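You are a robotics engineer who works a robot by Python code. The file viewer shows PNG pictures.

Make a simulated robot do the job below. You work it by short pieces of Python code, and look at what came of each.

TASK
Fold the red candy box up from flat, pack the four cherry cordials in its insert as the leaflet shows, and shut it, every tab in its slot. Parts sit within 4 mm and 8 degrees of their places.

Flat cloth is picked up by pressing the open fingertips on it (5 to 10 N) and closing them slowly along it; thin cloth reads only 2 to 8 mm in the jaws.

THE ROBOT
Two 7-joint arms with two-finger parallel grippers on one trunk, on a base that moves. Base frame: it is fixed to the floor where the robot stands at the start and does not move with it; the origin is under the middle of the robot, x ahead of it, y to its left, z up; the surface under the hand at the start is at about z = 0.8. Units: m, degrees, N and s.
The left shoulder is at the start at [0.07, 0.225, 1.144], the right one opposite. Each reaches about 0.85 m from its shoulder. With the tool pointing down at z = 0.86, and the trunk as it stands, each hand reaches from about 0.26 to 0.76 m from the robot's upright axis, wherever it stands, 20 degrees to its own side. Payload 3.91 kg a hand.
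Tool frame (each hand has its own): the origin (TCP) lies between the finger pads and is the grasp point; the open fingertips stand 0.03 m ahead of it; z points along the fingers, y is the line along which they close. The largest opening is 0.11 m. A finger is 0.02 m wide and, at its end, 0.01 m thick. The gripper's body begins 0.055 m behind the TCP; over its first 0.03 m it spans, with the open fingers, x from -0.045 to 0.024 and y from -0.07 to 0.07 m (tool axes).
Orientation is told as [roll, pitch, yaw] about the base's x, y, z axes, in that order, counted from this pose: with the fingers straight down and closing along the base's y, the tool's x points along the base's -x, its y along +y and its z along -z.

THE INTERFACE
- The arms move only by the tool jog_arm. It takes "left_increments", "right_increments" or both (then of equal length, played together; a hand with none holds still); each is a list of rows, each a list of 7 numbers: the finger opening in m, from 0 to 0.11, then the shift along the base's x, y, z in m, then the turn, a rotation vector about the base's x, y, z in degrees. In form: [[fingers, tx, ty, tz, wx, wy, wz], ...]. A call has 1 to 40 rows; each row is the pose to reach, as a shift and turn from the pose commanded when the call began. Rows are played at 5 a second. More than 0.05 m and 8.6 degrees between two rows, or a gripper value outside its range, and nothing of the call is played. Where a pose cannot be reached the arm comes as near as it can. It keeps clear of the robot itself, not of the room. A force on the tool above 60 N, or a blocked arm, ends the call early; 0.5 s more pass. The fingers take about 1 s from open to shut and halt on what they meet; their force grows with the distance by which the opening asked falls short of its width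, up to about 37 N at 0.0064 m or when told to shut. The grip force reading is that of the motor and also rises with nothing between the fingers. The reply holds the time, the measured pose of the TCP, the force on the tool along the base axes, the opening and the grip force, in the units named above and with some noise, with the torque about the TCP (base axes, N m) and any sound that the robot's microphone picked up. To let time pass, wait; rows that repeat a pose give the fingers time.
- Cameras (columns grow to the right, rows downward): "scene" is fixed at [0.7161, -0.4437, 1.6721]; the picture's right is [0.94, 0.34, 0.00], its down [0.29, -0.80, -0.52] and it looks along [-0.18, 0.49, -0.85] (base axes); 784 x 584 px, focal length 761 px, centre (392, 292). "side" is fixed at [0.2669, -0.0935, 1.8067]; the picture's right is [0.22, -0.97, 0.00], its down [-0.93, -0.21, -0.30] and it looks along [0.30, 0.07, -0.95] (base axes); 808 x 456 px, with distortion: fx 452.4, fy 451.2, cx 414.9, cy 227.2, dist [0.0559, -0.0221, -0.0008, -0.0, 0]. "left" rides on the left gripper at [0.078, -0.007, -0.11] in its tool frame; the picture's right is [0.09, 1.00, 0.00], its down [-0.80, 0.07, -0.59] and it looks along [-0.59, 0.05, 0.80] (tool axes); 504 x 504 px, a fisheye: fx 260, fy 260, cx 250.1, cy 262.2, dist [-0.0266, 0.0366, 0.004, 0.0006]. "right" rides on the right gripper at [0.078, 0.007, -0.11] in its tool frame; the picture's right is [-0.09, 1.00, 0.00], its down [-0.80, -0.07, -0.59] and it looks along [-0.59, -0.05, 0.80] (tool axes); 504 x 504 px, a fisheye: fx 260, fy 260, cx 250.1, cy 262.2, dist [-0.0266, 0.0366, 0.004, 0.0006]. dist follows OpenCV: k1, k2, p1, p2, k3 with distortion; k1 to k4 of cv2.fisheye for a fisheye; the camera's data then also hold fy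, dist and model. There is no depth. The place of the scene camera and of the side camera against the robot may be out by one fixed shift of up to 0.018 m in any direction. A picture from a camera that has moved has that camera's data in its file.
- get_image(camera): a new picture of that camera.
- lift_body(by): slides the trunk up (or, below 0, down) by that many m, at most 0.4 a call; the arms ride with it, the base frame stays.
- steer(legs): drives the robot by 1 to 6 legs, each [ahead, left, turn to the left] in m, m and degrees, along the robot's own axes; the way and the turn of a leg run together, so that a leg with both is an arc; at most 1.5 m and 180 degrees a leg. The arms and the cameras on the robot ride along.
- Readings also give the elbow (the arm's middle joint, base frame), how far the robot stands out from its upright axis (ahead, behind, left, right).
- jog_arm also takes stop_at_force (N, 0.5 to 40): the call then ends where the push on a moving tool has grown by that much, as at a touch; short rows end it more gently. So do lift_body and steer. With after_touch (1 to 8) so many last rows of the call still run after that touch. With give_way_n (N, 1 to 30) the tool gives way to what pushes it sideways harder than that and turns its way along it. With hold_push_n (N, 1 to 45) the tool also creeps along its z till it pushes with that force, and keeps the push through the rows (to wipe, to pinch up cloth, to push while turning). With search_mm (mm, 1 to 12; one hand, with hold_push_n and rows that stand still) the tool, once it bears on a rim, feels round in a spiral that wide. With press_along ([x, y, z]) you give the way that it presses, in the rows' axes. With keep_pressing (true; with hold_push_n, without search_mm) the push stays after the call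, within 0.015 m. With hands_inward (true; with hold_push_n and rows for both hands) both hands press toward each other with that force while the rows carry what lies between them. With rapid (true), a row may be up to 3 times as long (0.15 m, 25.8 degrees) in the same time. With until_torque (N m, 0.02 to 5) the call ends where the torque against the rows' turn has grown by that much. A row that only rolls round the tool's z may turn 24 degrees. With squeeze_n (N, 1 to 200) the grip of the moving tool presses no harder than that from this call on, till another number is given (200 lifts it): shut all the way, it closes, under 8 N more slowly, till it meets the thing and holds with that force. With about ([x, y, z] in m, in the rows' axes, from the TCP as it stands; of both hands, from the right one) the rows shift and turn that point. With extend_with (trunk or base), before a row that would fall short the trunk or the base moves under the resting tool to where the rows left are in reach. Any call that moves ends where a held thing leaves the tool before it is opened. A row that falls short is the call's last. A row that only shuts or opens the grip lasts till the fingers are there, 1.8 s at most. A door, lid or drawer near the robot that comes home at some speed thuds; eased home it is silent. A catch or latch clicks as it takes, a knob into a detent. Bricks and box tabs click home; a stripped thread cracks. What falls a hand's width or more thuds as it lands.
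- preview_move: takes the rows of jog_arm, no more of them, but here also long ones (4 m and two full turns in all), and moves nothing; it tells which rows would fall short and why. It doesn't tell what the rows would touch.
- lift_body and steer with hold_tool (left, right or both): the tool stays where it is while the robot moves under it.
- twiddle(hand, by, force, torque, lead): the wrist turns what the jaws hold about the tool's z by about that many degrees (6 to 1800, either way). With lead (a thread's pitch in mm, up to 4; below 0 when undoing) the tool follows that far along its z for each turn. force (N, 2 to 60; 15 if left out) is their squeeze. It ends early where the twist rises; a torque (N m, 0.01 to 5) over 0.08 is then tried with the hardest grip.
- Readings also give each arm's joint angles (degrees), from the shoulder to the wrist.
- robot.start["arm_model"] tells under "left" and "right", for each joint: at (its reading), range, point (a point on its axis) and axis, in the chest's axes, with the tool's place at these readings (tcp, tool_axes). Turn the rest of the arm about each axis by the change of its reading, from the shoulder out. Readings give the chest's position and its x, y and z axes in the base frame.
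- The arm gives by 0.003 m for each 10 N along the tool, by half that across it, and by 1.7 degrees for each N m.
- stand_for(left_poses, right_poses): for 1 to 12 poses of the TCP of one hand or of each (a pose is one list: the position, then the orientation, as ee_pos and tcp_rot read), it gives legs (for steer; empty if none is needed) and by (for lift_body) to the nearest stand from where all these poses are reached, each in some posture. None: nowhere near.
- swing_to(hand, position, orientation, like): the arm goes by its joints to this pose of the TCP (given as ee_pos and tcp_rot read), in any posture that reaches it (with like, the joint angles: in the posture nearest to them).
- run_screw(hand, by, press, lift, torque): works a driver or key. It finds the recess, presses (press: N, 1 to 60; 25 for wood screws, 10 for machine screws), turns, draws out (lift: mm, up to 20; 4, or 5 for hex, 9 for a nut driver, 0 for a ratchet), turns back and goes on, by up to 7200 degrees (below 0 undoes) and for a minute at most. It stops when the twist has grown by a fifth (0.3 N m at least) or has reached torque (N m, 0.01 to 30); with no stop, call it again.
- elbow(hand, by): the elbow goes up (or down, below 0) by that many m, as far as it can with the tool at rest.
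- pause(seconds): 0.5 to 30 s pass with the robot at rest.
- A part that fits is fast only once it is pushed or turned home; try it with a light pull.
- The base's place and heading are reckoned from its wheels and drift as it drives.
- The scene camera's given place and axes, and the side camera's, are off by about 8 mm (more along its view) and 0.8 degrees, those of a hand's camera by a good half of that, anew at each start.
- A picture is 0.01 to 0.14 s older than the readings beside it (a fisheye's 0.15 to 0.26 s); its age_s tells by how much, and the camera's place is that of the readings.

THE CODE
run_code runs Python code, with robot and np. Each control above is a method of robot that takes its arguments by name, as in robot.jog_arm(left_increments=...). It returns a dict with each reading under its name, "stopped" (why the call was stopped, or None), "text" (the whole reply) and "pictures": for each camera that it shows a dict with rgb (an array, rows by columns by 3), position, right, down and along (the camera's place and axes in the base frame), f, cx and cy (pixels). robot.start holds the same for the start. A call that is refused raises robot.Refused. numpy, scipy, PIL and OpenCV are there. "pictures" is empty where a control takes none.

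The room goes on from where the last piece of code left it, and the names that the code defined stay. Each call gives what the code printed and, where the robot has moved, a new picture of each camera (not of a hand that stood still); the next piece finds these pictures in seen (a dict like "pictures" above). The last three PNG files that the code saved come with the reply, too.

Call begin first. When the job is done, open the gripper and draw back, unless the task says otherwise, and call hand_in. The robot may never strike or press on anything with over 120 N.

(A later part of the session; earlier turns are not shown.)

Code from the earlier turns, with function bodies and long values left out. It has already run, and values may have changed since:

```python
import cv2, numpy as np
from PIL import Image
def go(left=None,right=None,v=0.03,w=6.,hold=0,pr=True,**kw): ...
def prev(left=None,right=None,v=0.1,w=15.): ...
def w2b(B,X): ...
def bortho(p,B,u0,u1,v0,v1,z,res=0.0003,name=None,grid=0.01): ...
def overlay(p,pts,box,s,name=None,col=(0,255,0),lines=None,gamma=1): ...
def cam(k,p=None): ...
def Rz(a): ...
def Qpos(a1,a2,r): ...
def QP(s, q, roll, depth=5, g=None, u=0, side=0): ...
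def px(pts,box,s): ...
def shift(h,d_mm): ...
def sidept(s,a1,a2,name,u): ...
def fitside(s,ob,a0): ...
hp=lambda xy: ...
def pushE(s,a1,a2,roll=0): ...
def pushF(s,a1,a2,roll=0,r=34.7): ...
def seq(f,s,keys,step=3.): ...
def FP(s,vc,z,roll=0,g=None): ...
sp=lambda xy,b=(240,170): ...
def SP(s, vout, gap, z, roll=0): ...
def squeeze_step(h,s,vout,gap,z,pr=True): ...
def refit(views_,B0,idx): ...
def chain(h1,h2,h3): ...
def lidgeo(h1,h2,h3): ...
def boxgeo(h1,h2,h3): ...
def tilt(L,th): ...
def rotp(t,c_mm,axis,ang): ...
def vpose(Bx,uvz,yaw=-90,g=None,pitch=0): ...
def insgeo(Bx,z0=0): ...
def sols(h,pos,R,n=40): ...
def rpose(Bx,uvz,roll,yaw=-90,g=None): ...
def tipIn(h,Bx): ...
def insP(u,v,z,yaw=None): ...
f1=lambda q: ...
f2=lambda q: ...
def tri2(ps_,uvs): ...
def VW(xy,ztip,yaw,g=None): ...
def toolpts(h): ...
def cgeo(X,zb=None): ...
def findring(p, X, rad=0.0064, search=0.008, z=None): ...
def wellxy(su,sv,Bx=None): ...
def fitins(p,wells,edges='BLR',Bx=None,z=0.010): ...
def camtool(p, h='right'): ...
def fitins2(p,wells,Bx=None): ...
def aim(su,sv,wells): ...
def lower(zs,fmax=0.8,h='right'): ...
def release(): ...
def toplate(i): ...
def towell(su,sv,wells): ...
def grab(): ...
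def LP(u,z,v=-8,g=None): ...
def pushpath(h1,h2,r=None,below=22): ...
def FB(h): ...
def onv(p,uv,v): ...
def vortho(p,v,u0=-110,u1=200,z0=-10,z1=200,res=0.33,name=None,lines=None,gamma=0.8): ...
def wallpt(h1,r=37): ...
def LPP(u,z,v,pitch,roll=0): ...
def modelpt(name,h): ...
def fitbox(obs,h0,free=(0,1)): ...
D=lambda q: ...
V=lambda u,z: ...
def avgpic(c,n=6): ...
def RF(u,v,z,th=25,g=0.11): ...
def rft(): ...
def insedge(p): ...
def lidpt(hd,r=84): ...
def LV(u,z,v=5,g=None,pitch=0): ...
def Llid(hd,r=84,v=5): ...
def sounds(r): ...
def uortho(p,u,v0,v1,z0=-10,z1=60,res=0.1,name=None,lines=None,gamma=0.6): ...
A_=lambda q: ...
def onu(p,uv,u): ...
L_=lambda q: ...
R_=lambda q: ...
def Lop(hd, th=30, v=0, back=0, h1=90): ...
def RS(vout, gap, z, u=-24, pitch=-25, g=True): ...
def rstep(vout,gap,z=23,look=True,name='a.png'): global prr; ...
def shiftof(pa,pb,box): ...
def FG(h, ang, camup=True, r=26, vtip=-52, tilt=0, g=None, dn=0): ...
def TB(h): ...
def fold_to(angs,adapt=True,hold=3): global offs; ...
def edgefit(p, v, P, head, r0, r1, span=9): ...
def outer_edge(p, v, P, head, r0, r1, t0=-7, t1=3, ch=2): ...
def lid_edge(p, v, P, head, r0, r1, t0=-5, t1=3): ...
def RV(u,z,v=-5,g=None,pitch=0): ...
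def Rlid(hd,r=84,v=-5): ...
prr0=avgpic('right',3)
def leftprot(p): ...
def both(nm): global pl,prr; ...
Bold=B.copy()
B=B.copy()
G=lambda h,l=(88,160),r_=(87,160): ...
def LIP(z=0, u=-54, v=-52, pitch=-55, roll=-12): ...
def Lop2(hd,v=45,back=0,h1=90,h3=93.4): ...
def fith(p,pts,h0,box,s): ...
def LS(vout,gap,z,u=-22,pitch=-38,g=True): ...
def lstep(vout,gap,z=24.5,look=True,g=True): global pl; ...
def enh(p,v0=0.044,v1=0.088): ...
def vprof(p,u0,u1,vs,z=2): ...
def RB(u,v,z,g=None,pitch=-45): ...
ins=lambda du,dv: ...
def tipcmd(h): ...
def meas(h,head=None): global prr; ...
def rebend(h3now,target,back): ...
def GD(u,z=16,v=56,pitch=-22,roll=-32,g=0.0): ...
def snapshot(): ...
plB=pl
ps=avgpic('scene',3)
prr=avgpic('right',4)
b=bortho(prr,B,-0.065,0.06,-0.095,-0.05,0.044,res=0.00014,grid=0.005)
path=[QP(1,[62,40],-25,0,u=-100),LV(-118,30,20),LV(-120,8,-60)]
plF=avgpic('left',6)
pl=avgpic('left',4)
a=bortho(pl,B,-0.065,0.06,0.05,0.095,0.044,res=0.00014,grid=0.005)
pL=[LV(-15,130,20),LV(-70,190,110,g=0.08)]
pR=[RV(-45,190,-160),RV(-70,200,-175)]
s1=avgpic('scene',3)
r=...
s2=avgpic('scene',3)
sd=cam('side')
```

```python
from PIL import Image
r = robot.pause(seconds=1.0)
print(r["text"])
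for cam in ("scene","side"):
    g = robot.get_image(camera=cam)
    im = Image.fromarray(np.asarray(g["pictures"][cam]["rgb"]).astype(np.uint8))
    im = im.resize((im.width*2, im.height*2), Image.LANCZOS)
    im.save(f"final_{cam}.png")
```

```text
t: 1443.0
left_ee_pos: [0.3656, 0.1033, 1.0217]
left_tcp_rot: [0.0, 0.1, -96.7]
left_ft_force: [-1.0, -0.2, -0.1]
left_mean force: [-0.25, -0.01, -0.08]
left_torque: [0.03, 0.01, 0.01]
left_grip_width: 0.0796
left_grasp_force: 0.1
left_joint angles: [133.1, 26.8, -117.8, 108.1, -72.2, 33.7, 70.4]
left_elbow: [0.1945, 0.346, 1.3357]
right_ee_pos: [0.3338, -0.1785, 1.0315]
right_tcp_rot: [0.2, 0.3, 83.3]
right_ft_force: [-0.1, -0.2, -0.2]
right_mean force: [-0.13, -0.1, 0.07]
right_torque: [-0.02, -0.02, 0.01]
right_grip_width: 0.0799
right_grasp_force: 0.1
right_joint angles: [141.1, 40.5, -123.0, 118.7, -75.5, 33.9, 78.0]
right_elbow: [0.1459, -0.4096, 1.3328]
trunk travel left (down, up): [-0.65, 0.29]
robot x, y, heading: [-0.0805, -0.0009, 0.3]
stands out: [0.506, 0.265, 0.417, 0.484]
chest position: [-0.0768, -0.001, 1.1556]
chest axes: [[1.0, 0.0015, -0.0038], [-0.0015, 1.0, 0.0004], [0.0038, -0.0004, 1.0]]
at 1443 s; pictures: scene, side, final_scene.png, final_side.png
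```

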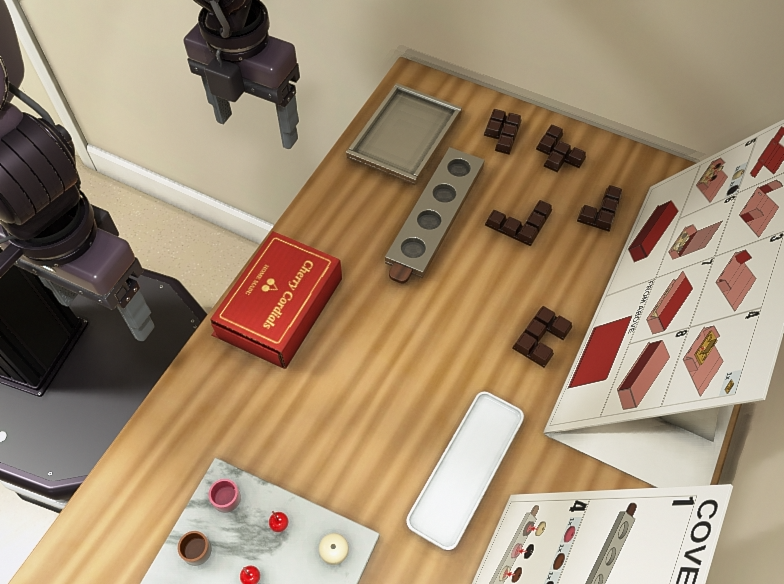

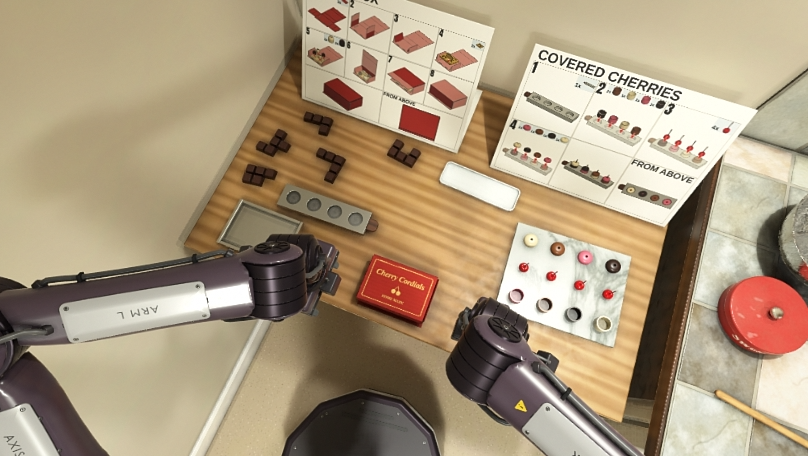

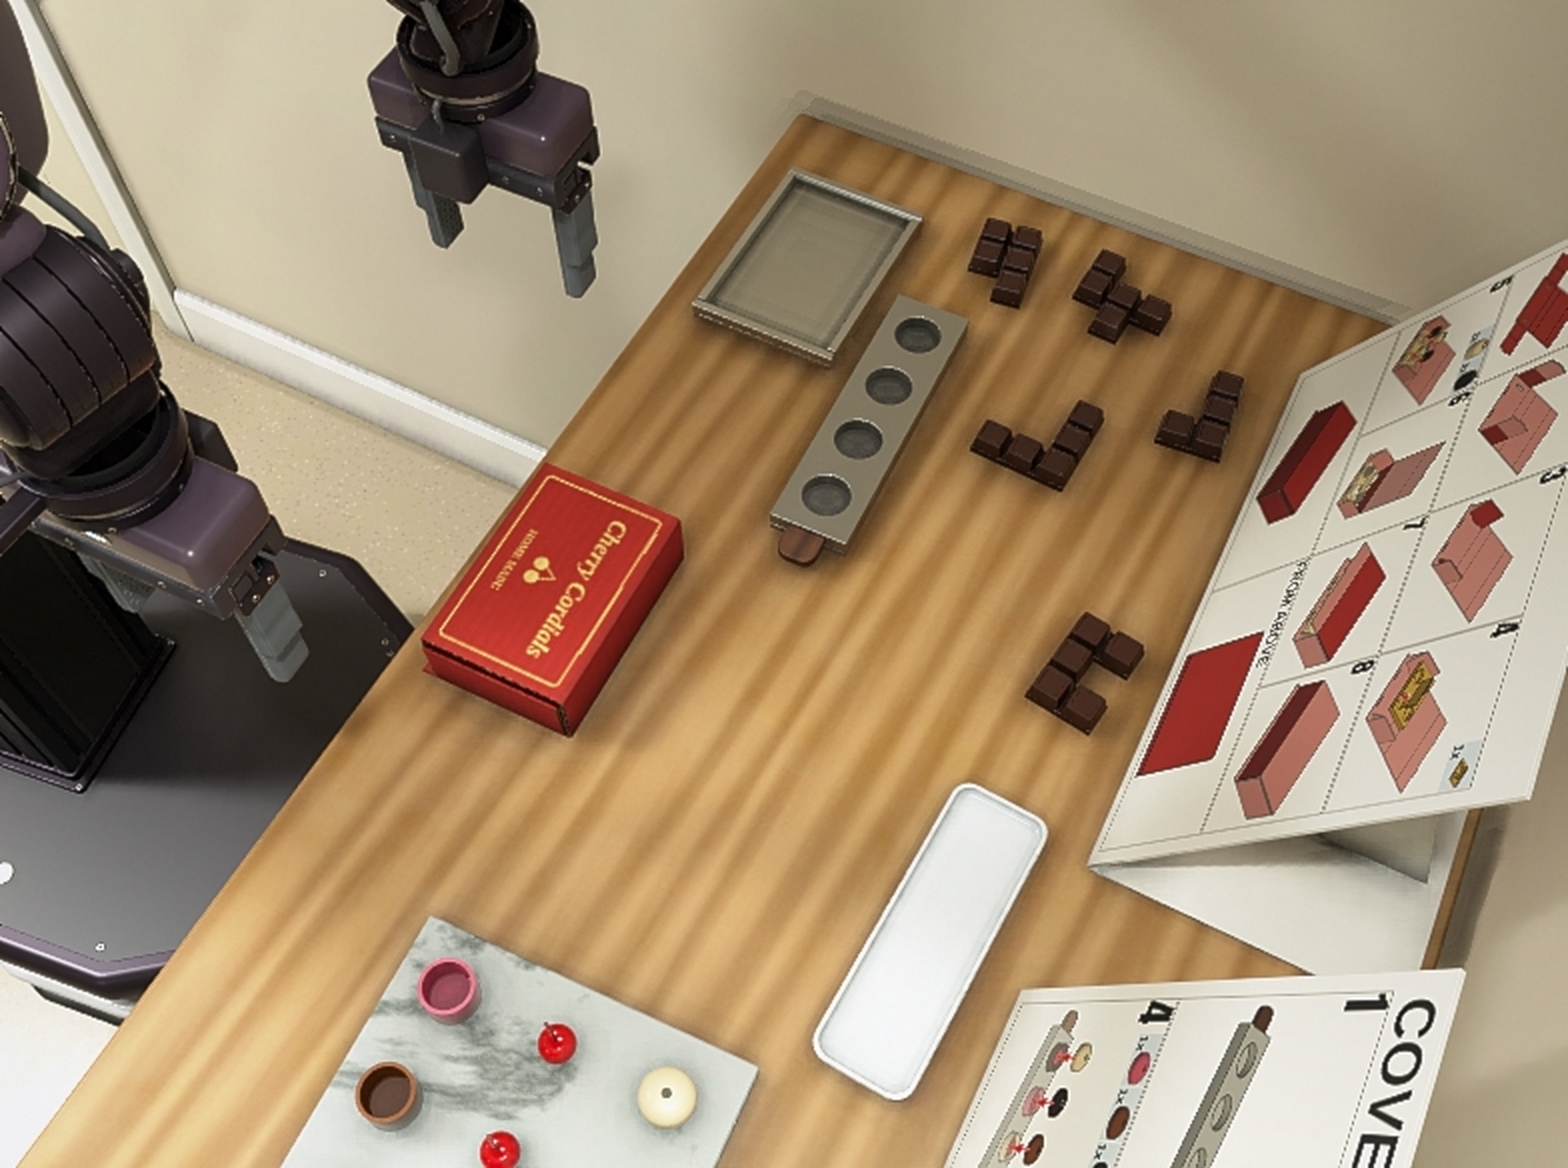

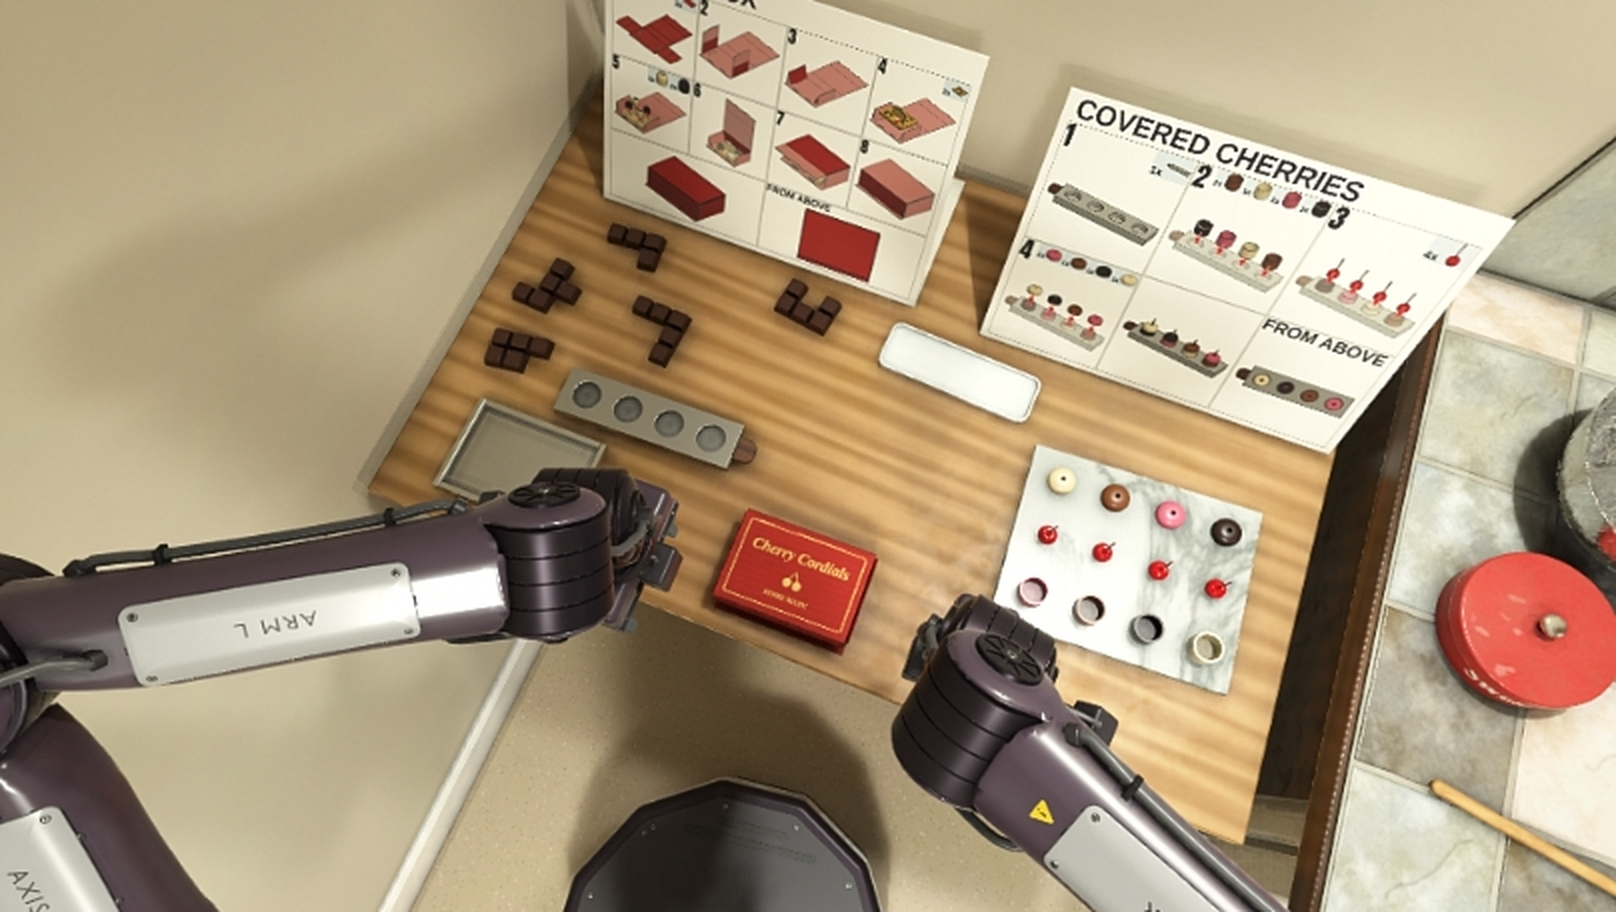

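Request:
hand_in()

```text
Handed in.
```

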